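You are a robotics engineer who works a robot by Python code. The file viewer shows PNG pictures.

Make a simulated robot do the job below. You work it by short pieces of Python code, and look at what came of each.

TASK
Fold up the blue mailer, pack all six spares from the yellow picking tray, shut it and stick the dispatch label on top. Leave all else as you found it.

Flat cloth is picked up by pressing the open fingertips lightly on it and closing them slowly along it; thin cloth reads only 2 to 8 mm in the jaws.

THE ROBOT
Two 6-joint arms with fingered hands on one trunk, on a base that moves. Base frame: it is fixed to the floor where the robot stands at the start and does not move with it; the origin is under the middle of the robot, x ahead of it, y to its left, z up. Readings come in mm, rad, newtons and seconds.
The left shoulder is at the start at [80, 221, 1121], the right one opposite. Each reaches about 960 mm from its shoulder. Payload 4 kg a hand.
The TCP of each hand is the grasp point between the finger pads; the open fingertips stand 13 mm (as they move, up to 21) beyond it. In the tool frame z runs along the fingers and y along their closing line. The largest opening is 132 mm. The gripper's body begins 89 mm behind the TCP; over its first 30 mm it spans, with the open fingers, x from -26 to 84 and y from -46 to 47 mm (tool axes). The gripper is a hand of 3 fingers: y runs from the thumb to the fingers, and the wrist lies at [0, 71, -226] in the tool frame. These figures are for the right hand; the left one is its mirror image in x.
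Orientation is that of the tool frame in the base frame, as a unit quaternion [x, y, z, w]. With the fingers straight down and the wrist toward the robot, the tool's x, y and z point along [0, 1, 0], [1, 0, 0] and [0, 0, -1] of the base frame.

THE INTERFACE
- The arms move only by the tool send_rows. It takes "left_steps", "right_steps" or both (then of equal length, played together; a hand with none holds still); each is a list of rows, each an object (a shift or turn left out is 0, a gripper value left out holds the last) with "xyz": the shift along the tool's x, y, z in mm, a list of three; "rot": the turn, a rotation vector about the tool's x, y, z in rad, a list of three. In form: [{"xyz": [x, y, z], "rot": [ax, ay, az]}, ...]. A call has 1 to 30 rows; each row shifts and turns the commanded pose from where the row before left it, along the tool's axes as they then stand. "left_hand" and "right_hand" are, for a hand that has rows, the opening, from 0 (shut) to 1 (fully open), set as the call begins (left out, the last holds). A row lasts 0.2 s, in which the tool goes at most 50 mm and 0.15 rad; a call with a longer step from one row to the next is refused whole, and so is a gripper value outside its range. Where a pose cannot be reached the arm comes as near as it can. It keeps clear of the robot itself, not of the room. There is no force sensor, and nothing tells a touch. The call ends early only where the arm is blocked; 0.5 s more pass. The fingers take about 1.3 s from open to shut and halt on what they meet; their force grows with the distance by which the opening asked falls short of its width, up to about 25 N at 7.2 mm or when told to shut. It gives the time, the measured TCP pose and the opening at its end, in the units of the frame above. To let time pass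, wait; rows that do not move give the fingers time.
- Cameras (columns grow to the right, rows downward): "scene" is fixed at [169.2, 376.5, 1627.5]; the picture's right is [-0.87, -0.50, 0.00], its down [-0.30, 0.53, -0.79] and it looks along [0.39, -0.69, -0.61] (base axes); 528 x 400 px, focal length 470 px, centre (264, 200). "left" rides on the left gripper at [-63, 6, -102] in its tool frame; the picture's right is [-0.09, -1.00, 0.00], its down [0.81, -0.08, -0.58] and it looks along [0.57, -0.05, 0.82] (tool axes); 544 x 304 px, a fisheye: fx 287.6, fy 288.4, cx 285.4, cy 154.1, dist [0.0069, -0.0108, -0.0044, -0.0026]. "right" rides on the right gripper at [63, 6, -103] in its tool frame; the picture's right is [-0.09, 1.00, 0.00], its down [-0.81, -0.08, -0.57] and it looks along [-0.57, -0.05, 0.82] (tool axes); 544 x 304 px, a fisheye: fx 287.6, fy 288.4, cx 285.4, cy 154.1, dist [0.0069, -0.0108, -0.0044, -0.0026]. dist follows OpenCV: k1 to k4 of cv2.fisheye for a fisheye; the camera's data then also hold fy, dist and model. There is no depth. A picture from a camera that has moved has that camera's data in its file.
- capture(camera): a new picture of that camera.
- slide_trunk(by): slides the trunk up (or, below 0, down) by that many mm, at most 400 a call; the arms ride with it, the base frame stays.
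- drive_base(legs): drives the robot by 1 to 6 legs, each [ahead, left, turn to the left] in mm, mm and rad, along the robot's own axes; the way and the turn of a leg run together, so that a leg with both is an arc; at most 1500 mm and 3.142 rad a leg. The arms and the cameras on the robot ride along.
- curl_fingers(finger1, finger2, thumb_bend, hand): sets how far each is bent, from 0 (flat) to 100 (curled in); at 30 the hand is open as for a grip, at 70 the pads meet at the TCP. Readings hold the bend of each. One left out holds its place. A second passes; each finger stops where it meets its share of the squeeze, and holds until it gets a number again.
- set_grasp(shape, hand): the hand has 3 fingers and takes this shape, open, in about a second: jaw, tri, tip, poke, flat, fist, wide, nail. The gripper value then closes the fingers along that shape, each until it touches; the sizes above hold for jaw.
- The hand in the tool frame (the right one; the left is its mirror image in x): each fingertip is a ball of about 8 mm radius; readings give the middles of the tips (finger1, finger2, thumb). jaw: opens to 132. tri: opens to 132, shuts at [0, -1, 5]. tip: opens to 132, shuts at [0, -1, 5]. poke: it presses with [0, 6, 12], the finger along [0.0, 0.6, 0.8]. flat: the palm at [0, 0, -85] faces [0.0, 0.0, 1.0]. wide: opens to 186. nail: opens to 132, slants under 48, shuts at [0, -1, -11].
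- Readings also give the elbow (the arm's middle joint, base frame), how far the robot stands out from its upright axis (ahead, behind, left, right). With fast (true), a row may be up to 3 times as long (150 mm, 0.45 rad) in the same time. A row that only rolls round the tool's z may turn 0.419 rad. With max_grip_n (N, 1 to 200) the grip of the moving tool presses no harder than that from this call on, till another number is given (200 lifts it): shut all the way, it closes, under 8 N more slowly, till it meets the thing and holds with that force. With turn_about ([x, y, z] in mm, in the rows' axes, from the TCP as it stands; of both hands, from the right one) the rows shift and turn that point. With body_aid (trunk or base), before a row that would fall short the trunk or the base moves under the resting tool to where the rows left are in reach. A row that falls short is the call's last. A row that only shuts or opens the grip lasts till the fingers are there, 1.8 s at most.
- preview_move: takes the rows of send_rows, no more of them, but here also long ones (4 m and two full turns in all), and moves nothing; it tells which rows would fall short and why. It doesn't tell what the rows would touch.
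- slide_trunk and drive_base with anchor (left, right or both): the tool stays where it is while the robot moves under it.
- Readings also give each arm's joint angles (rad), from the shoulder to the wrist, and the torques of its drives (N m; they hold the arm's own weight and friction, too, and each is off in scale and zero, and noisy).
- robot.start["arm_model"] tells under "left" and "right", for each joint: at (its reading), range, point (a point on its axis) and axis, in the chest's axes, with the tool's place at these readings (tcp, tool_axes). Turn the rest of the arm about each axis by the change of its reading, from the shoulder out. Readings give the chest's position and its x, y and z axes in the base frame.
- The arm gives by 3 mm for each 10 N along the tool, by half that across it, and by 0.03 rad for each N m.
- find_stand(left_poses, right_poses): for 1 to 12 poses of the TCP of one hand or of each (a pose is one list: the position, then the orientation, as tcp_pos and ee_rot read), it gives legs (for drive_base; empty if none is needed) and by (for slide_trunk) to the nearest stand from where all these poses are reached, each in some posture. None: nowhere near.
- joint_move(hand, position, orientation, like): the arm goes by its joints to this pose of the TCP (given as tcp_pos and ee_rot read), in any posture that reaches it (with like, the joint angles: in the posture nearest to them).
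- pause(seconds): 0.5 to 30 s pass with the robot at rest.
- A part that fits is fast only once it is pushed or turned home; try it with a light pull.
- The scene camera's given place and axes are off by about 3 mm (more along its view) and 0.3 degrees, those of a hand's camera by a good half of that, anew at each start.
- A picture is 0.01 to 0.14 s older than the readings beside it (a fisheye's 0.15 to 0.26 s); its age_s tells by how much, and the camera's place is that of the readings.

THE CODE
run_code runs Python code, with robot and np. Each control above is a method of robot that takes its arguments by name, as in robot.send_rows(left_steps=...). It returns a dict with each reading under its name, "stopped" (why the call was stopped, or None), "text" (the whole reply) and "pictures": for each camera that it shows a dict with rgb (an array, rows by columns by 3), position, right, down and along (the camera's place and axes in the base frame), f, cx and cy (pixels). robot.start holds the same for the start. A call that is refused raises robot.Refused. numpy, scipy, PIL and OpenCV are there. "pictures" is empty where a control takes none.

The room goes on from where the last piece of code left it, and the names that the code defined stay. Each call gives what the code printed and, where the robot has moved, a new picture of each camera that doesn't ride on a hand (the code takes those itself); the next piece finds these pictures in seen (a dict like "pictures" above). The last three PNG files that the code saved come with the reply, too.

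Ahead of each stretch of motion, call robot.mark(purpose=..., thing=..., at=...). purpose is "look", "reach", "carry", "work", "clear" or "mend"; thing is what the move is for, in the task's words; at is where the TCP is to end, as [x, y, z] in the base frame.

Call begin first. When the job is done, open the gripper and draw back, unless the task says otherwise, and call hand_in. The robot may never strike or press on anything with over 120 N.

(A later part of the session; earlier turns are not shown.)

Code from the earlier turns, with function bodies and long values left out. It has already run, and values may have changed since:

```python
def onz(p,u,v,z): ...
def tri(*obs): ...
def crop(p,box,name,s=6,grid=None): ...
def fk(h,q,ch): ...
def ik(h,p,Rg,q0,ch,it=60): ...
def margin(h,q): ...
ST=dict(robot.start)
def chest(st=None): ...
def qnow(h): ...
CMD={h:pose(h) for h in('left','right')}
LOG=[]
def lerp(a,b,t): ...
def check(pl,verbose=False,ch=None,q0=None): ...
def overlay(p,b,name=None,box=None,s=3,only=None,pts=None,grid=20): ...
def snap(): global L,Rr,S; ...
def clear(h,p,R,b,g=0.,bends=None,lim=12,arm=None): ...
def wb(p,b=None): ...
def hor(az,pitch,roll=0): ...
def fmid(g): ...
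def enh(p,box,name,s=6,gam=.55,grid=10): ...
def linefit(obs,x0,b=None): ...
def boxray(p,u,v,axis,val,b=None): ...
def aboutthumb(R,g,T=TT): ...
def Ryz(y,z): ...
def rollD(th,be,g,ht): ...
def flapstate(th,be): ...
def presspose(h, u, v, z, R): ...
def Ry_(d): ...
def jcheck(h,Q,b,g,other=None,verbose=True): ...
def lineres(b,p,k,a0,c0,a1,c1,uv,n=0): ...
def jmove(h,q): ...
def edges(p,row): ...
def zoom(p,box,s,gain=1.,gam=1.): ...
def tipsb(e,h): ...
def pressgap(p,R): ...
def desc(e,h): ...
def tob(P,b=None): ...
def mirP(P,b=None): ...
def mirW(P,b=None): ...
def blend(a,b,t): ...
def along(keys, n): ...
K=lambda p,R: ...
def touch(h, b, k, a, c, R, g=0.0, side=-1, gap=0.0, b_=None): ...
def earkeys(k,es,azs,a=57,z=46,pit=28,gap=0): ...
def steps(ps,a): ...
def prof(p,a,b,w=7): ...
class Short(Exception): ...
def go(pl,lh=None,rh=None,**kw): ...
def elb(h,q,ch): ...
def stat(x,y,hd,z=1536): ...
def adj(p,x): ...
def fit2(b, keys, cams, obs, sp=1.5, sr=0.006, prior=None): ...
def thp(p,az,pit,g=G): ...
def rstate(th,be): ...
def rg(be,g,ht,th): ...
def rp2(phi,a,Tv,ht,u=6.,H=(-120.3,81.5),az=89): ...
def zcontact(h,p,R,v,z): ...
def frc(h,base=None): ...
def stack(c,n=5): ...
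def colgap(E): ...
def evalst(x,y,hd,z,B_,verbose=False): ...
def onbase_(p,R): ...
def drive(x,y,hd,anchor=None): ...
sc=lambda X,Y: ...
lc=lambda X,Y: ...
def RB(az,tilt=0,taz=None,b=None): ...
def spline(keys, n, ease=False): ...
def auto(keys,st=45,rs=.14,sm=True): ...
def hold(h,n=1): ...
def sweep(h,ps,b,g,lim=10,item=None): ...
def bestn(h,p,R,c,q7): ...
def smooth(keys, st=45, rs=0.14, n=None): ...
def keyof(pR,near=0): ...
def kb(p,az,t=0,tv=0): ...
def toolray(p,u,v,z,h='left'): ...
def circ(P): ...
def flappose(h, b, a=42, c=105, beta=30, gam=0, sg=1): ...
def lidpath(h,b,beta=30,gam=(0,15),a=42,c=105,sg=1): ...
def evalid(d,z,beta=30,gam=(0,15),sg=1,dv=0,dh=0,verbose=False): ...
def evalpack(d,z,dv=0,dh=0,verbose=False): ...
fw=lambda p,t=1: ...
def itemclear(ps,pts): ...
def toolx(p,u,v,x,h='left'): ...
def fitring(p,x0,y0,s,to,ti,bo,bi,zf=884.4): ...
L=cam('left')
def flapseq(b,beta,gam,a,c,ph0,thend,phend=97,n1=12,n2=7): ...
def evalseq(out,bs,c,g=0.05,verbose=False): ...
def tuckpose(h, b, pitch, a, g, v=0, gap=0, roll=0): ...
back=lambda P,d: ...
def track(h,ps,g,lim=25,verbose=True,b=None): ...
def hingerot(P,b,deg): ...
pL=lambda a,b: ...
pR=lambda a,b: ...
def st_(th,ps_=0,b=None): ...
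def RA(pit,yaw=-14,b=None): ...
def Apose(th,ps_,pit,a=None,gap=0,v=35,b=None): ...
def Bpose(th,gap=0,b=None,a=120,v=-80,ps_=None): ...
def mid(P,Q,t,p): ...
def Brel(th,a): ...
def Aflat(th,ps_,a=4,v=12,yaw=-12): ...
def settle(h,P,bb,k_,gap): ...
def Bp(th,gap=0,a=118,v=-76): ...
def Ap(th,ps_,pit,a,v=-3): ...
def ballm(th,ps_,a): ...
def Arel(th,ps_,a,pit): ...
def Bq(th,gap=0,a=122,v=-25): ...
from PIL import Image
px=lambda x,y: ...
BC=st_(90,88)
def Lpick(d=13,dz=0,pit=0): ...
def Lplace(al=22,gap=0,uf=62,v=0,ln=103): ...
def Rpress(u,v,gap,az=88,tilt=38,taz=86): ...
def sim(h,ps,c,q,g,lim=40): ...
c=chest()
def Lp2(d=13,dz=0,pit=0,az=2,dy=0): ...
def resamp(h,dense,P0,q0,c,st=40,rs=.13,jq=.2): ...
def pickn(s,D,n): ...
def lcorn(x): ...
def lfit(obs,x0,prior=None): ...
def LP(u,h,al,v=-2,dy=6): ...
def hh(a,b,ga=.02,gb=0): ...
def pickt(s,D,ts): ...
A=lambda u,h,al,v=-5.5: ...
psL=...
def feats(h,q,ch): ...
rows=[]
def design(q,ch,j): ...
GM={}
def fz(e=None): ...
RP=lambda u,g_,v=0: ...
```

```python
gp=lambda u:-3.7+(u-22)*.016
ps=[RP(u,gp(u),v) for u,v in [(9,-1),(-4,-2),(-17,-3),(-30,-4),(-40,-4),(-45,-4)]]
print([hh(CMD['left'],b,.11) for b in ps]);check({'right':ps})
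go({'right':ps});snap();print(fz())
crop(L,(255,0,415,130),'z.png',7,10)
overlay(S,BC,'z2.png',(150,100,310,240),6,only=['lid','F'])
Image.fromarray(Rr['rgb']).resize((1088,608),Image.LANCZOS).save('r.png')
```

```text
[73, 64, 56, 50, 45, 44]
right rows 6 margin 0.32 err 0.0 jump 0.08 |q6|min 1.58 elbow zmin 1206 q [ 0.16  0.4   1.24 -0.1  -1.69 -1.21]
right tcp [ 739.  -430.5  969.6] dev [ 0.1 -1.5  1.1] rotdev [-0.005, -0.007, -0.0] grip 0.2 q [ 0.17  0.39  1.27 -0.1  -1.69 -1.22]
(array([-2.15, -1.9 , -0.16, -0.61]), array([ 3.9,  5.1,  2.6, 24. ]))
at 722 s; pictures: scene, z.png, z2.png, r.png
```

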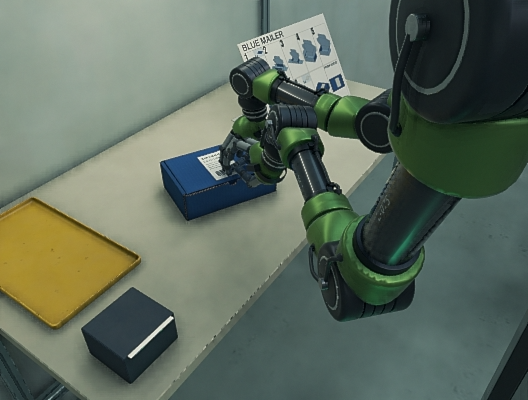

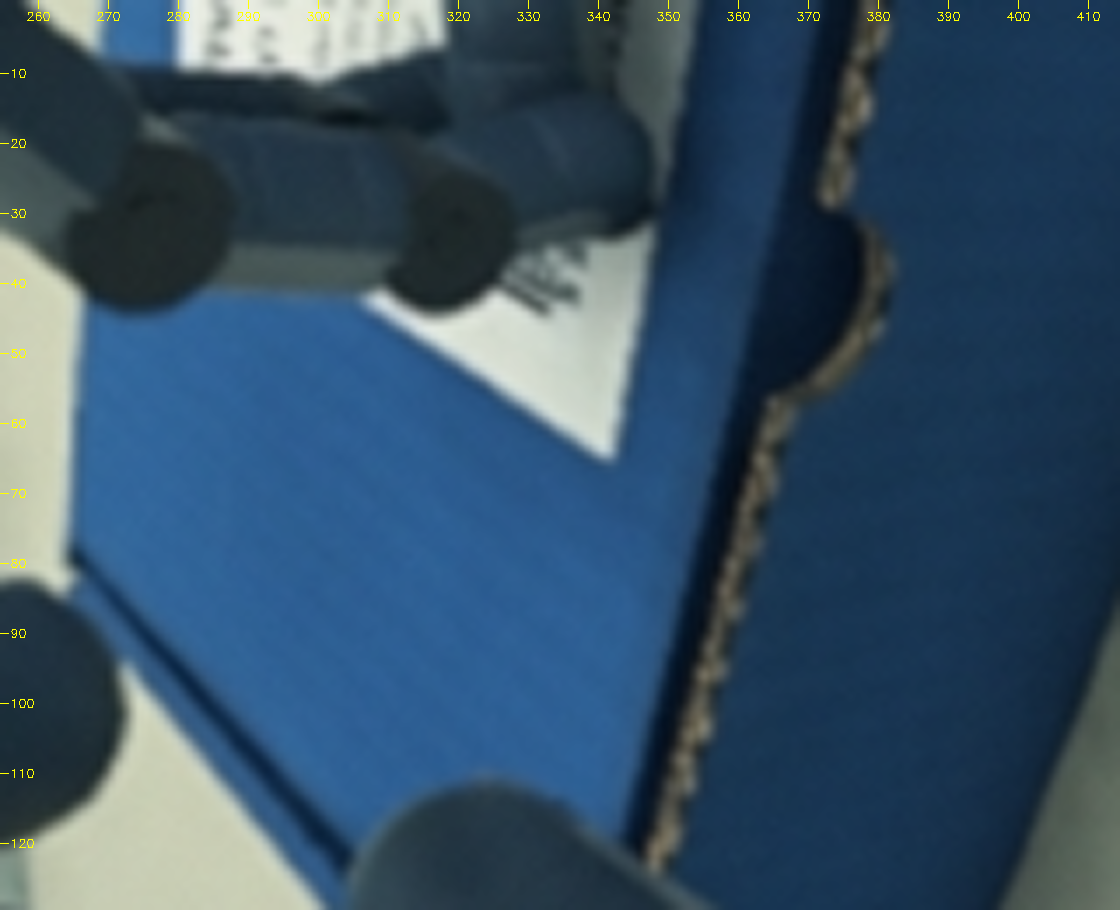

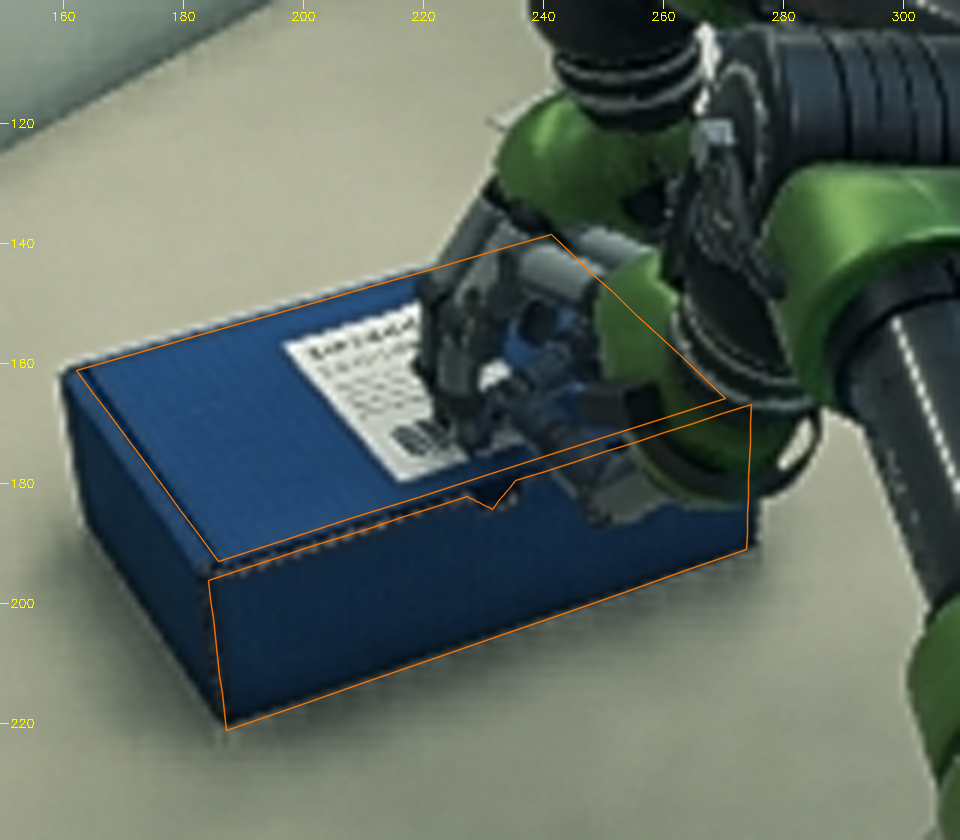

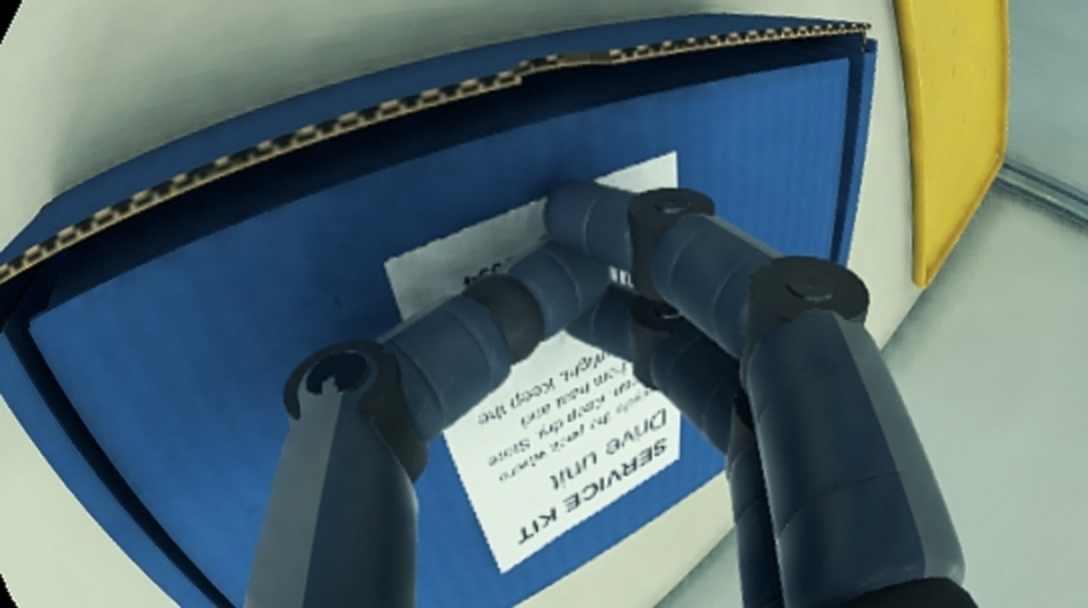

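```python
gp2=lambda u:-4.2+(u-22)*.026
uv=[(-45,10),(-41,21),(-22,22),(0,22),(22,22),(39,21),(43,8),(43,-16),(39,-30),(22,-31),(0,-31),(-22,-31),(-38,-31),(-45,-29)]
ps=[RP(u,gp2(u),v) for u,v in uv]+[RP(-45,2,-29),RP(-45,22,-36),Rpress(-47,-52,52,90,35,90),Rpress(-50,-70,75,90,37,90)]
print(steps(ps,CMD['right']),[hh(CMD['left'],b,.11) for b in ps]);check({'right':ps})
robot.mark(purpose='work',thing='dispatch label (rub its edges down)',at=[float(x) for x in ps[13][0].round()])
go({'right':ps[:7]});print(fz())
go({'right':ps[7:]});snap();print(fz())
crop(L,(255,0,415,130),'z.png',7,10)
overlay(S,BC,'z2.png',(150,100,310,240),6,only=['lid','F'])
Image.fromarray(Rr['rgb']).resize((1088,608),Image.LANCZOS).save('r.png')
```

```text
(np.float64(34.0), np.float64(0.035)) [31, 23, 34, 52, 71, 87, 96, 109, 114, 103, 89, 77, 71, 68, 67, 67, 74, 84]
right rows 18 margin 0.09 err 0.0 jump 0.15 |q6|min 1.46 elbow zmin 1196 q [ 0.3   0.35  1.55 -0.06 -1.91 -1.36]
right tcp [ 823.2 -461.4  972.5] dev [2.2 1.5 2.9] rotdev [-0.002, -0.005, 0.005] grip 0.2 q [ 0.2   0.72  0.73 -0.1  -1.48 -1.23]
(array([-0.52, -2.26, -1.11, -0.13]), array([ 0.8,  6.3, 17.3,  5.4]))
right tcp [ 699.  -482.2 1048.3] dev [-2.3  1.5  0.2] rotdev [0.002, 0.001, -0.0] grip 0.2 q [ 0.31  0.34  1.57 -0.05 -1.92 -1.36]
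(array([ 1.47, -0.14, -0.1 , -0.12]), array([-2.9,  0.4,  1.3,  7.2]))
at 729 s; pictures: scene, z.png, z2.png, r.png
```

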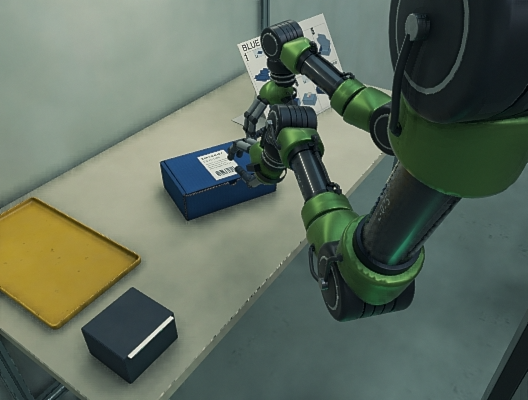

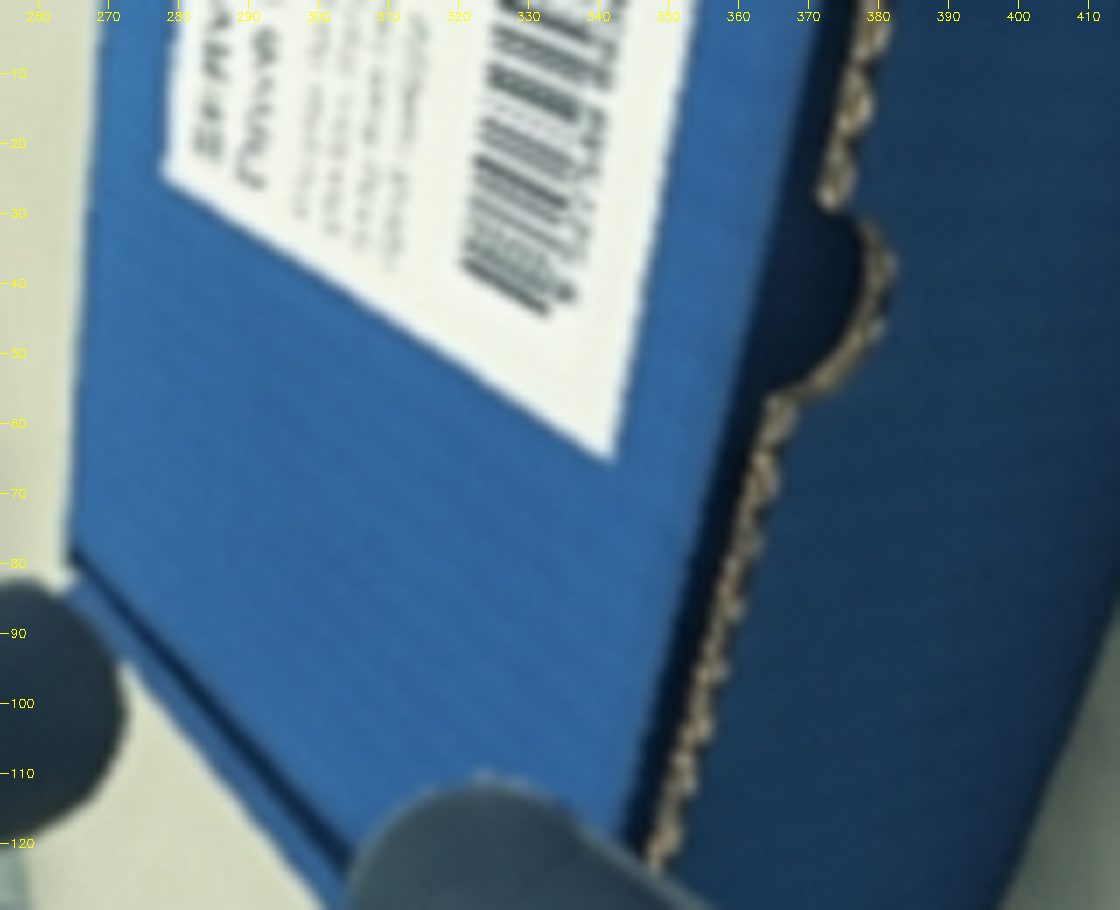

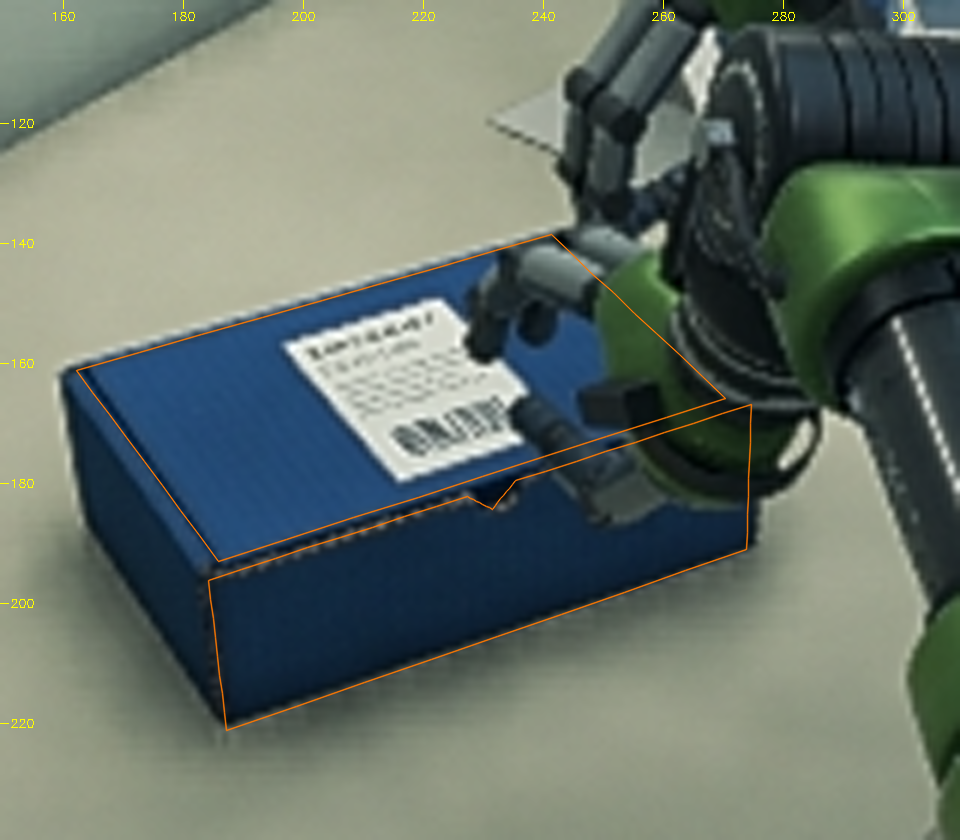

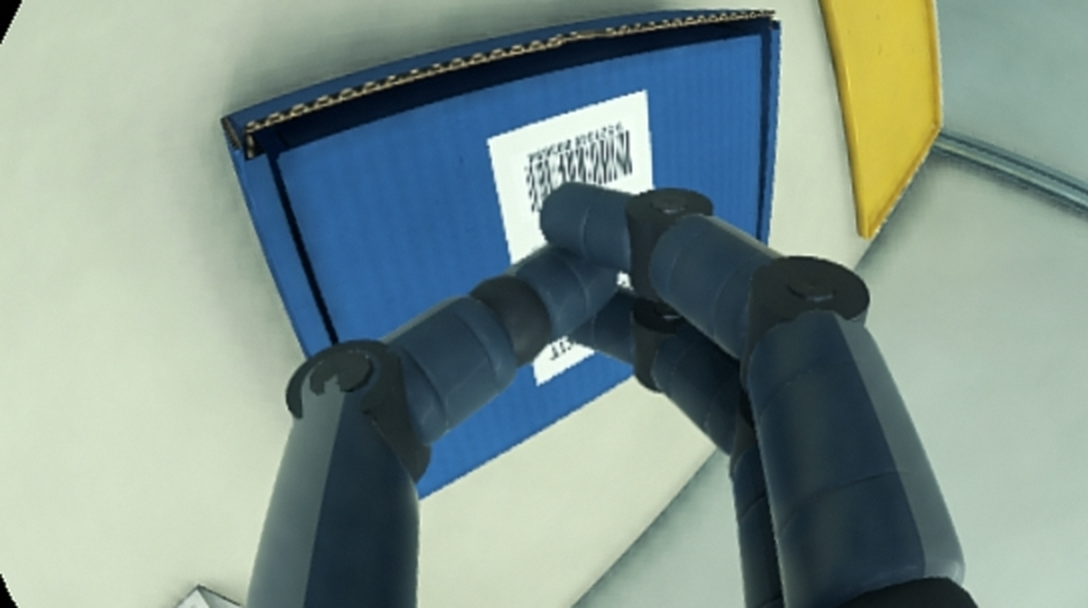

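```python
FL=(np.array([545,-150,1130.]),hor(-15,22))
best=None
for az,tl,tz in [(100,55,85),(110,55,70),(120,50,60),(115,60,75),(100,60,60)]:
    FR=(np.array([590,-470,1135.]),RB(az,tl,tz));q,e=ik('right',*FR,qnow('right'),c);print(az,tl,tz,q.round(2),round(e,1),round(margin('right',q),2))
FR=(np.array([590,-470,1135.]),RB(110,55,70))
n=8
psL=along([CMD['left'],FL],n);psR=spline([CMD['right'],(lerp(CMD['right'],FR,.4)[0]+[10,0,18],lerp(CMD['right'],FR,.55)[1]),FR],n)
print(steps(psL,CMD['left']),steps(psR,CMD['right']),[hh(a,b,1,1) for a,b in zip(psL,psR)])
sim('left',psL,c,qnow('left'),1);sim('right',psR,c,qnow('right'),1)
```

```text
100 55 85 [ 0.53  0.03  2.13  0.28 -1.95 -1.53] 0.0 0.06
110 55 70 [ 0.47 -0.16  2.28  0.15 -1.58 -1.61] 0.0 0.28
120 50 60 [ 0.35 -0.24  2.35 -0.07 -1.38 -1.66] 0.0 0.21
115 60 75 [ 0.55 -0.15  2.23  0.31 -1.53 -1.72] 0.0 0.33
100 60 60 [ 0.45 -0.25  2.32  0.11 -1.45 -1.41] 0.0 0.24
(np.float64(31.5), np.float64(0.023)) (np.float64(22.8), np.float64(0.076)) [58, 80, 104, 127, 150, 173, 197, 221]
0 [ 650. -331. 1062.] [-0.8   0.16  1.67 -0.2  -1.47  0.37] 0 col 138 disp 255 card 460 []
1 [ 635. -305. 1072.] [-0.79  0.09  1.79 -0.2  -1.5   0.38] 0 col 124 disp 241 card 492 []
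2 [ 620. -279. 1082.] [-0.77  0.01  1.9  -0.2  -1.52  0.38] 0 col 113 disp 222 card 524 []
3 [ 605. -254. 1091.] [-0.76 -0.06  2.   -0.2  -1.54  0.38] 0 col 104 disp 202 card 557 []
4 [ 590. -228. 1101.] [-0.74 -0.13  2.09 -0.2  -1.55  0.37] 0 col 99 disp 183 card 589 []
5 [ 575. -202. 1111.] [-0.72 -0.2   2.18 -0.19 -1.56  0.37] 0 col 96 disp 166 card 621 []
6 [ 560. -176. 1120.] [-0.69 -0.27  2.27 -0.19 -1.56  0.36] 0 col 97 disp 150 card 653 []
7 [ 545. -150. 1130.] [-0.66 -0.35  2.35 -0.18 -1.55  0.35] 0 col 100 disp 140 card 683 []
0 [ 693. -482. 1060.] [ 0.32  0.3   1.65 -0.04 -1.89 -1.39] 0 col 242 disp 399 card 275 ['OR:thtip 40o', 'SR:thtip 40o']
1 [ 685. -481. 1072.] [ 0.33  0.25  1.75 -0.03 -1.86 -1.41] 0 col 225 disp 402 card 281 []
2 [ 676. -480. 1084.] [ 0.34  0.19  1.84 -0.01 -1.83 -1.43] 0 col 207 disp 404 card 288 []
3 [ 665. -478. 1096.] [ 0.35  0.14  1.93  0.01 -1.79 -1.46] 0 col 188 disp 407 card 297 []
4 [ 650. -477. 1107.] [ 0.37  0.07  2.02  0.04 -1.75 -1.49] 0 col 165 disp 410 card 307 []
5 [ 631. -474. 1117.] [ 0.4   0.    2.12  0.07 -1.7  -1.52] 0 col 138 disp 412 card 320 []
6 [ 611. -472. 1126.] [ 0.43 -0.08  2.2   0.11 -1.64 -1.56] 0 col 109 disp 413 card 335 []
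7 [ 590. -470. 1135.] [ 0.47 -0.16  2.28  0.15 -1.58 -1.61] 0 col 80 disp 415 card 350 []
at 729 s; pictures: none, as the robot has not moved
```

```python
robot.mark(purpose='clear',thing='blue mailer',at=[float(x) for x in FR[0]])
go({'left':psL,'right':psR},lh=1,rh=1,max_grip_n=200);snap()
Image.fromarray(np.hstack([robot.start['pictures']['scene']['rgb'],S['rgb']])).resize((1584,600),Image.LANCZOS).save('s.png')
crop(S,(150,110,300,235),'z.png',7,False)
Image.fromarray(np.vstack([L['rgb'],Rr['rgb']])).resize((1088,1216),Image.LANCZOS).save('r.png')
```

```text
left tcp [ 544.2 -152.1 1130.5] dev [-0.8 -2.1  0.5] rotdev [0.002, -0.001, -0.01] grip 131.4 q [-0.67 -0.35  2.36 -0.18 -1.55  0.36]
right tcp [ 588.9 -471.9 1135.2] dev [-1.1 -1.9  0.2] rotdev [-0.003, -0.002, 0.0] grip 131.0 q [ 0.48 -0.17  2.3   0.15 -1.58 -1.61]
at 733 s; pictures: scene, s.png, z.png, r.png
```

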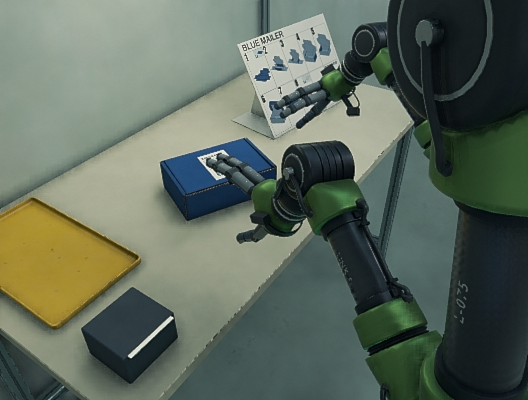

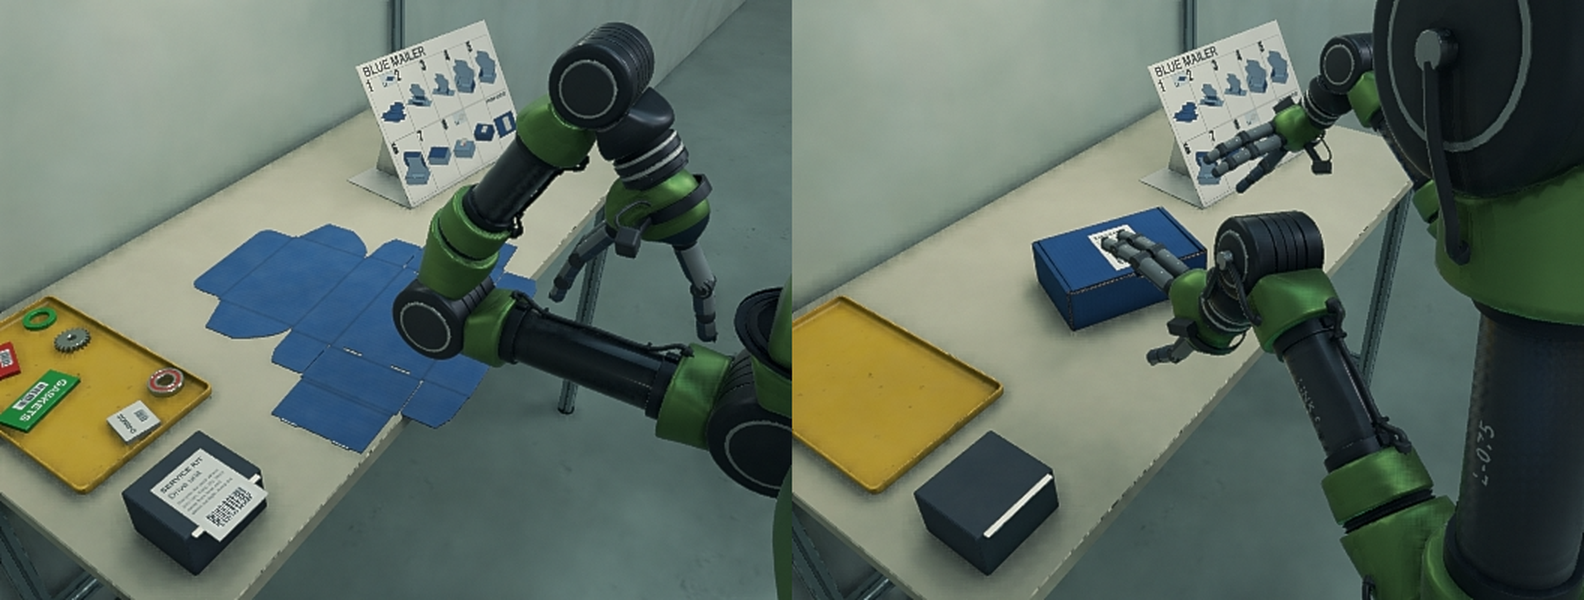

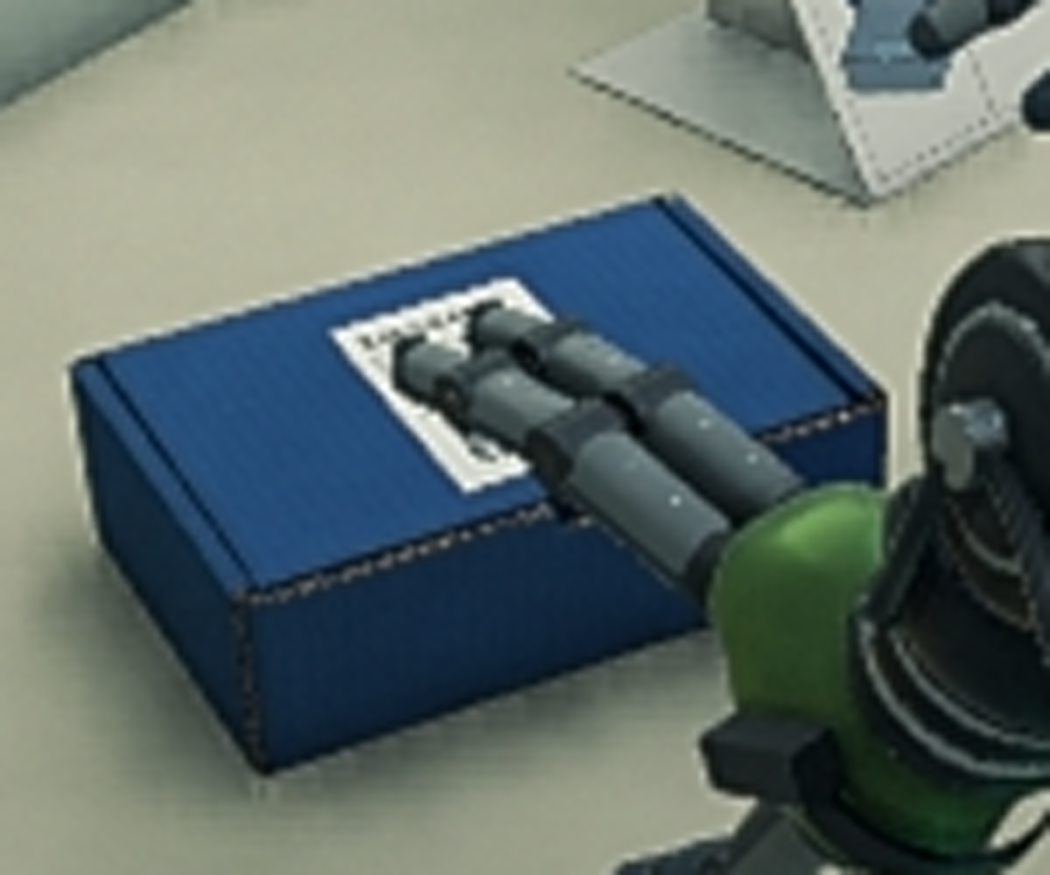

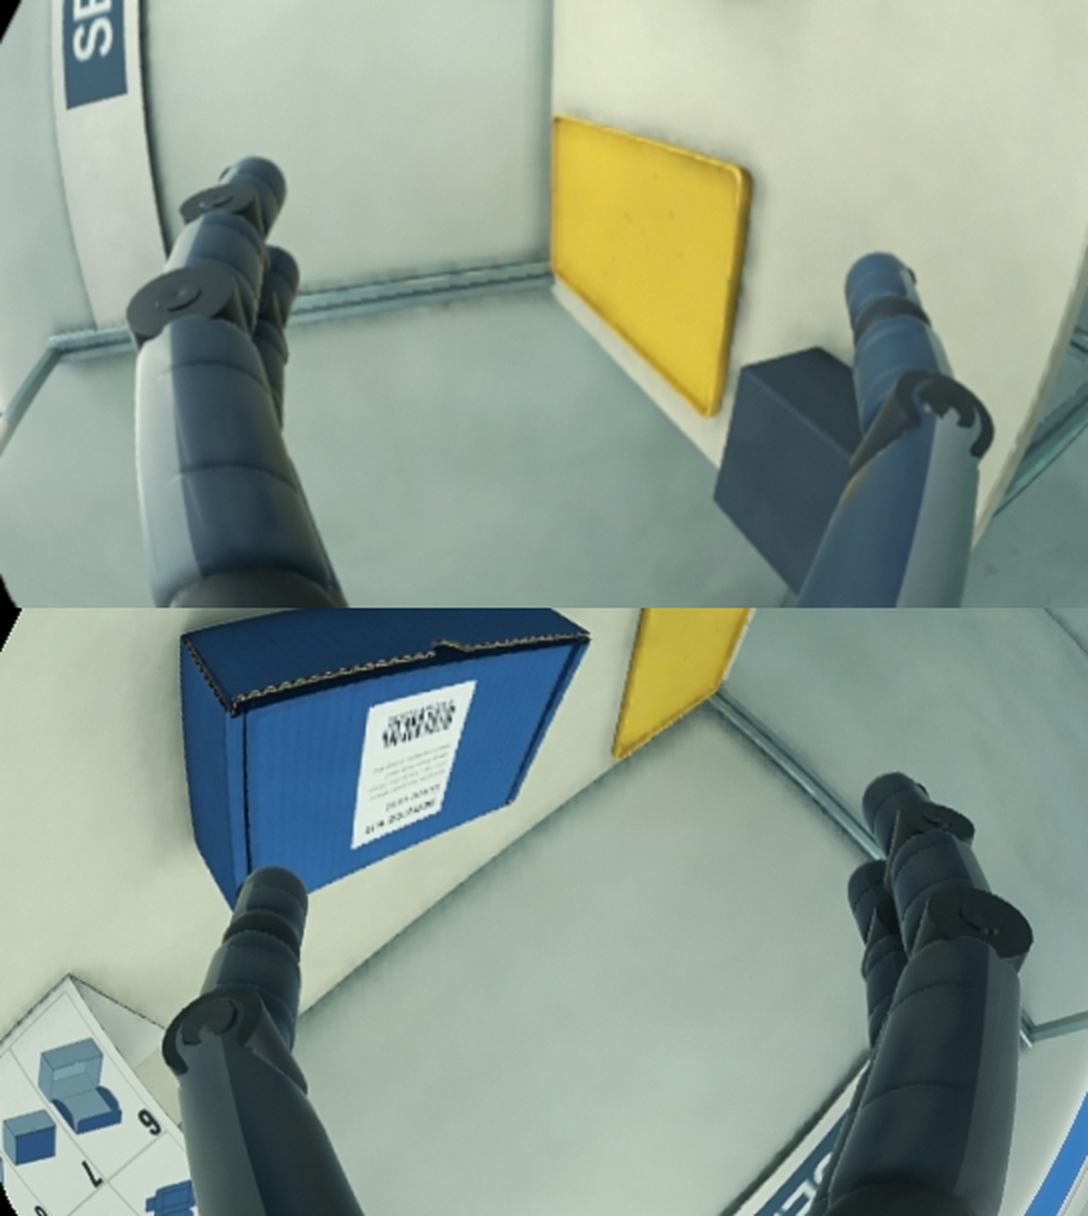

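Request:
hand_in()

```text
Handed in.
```

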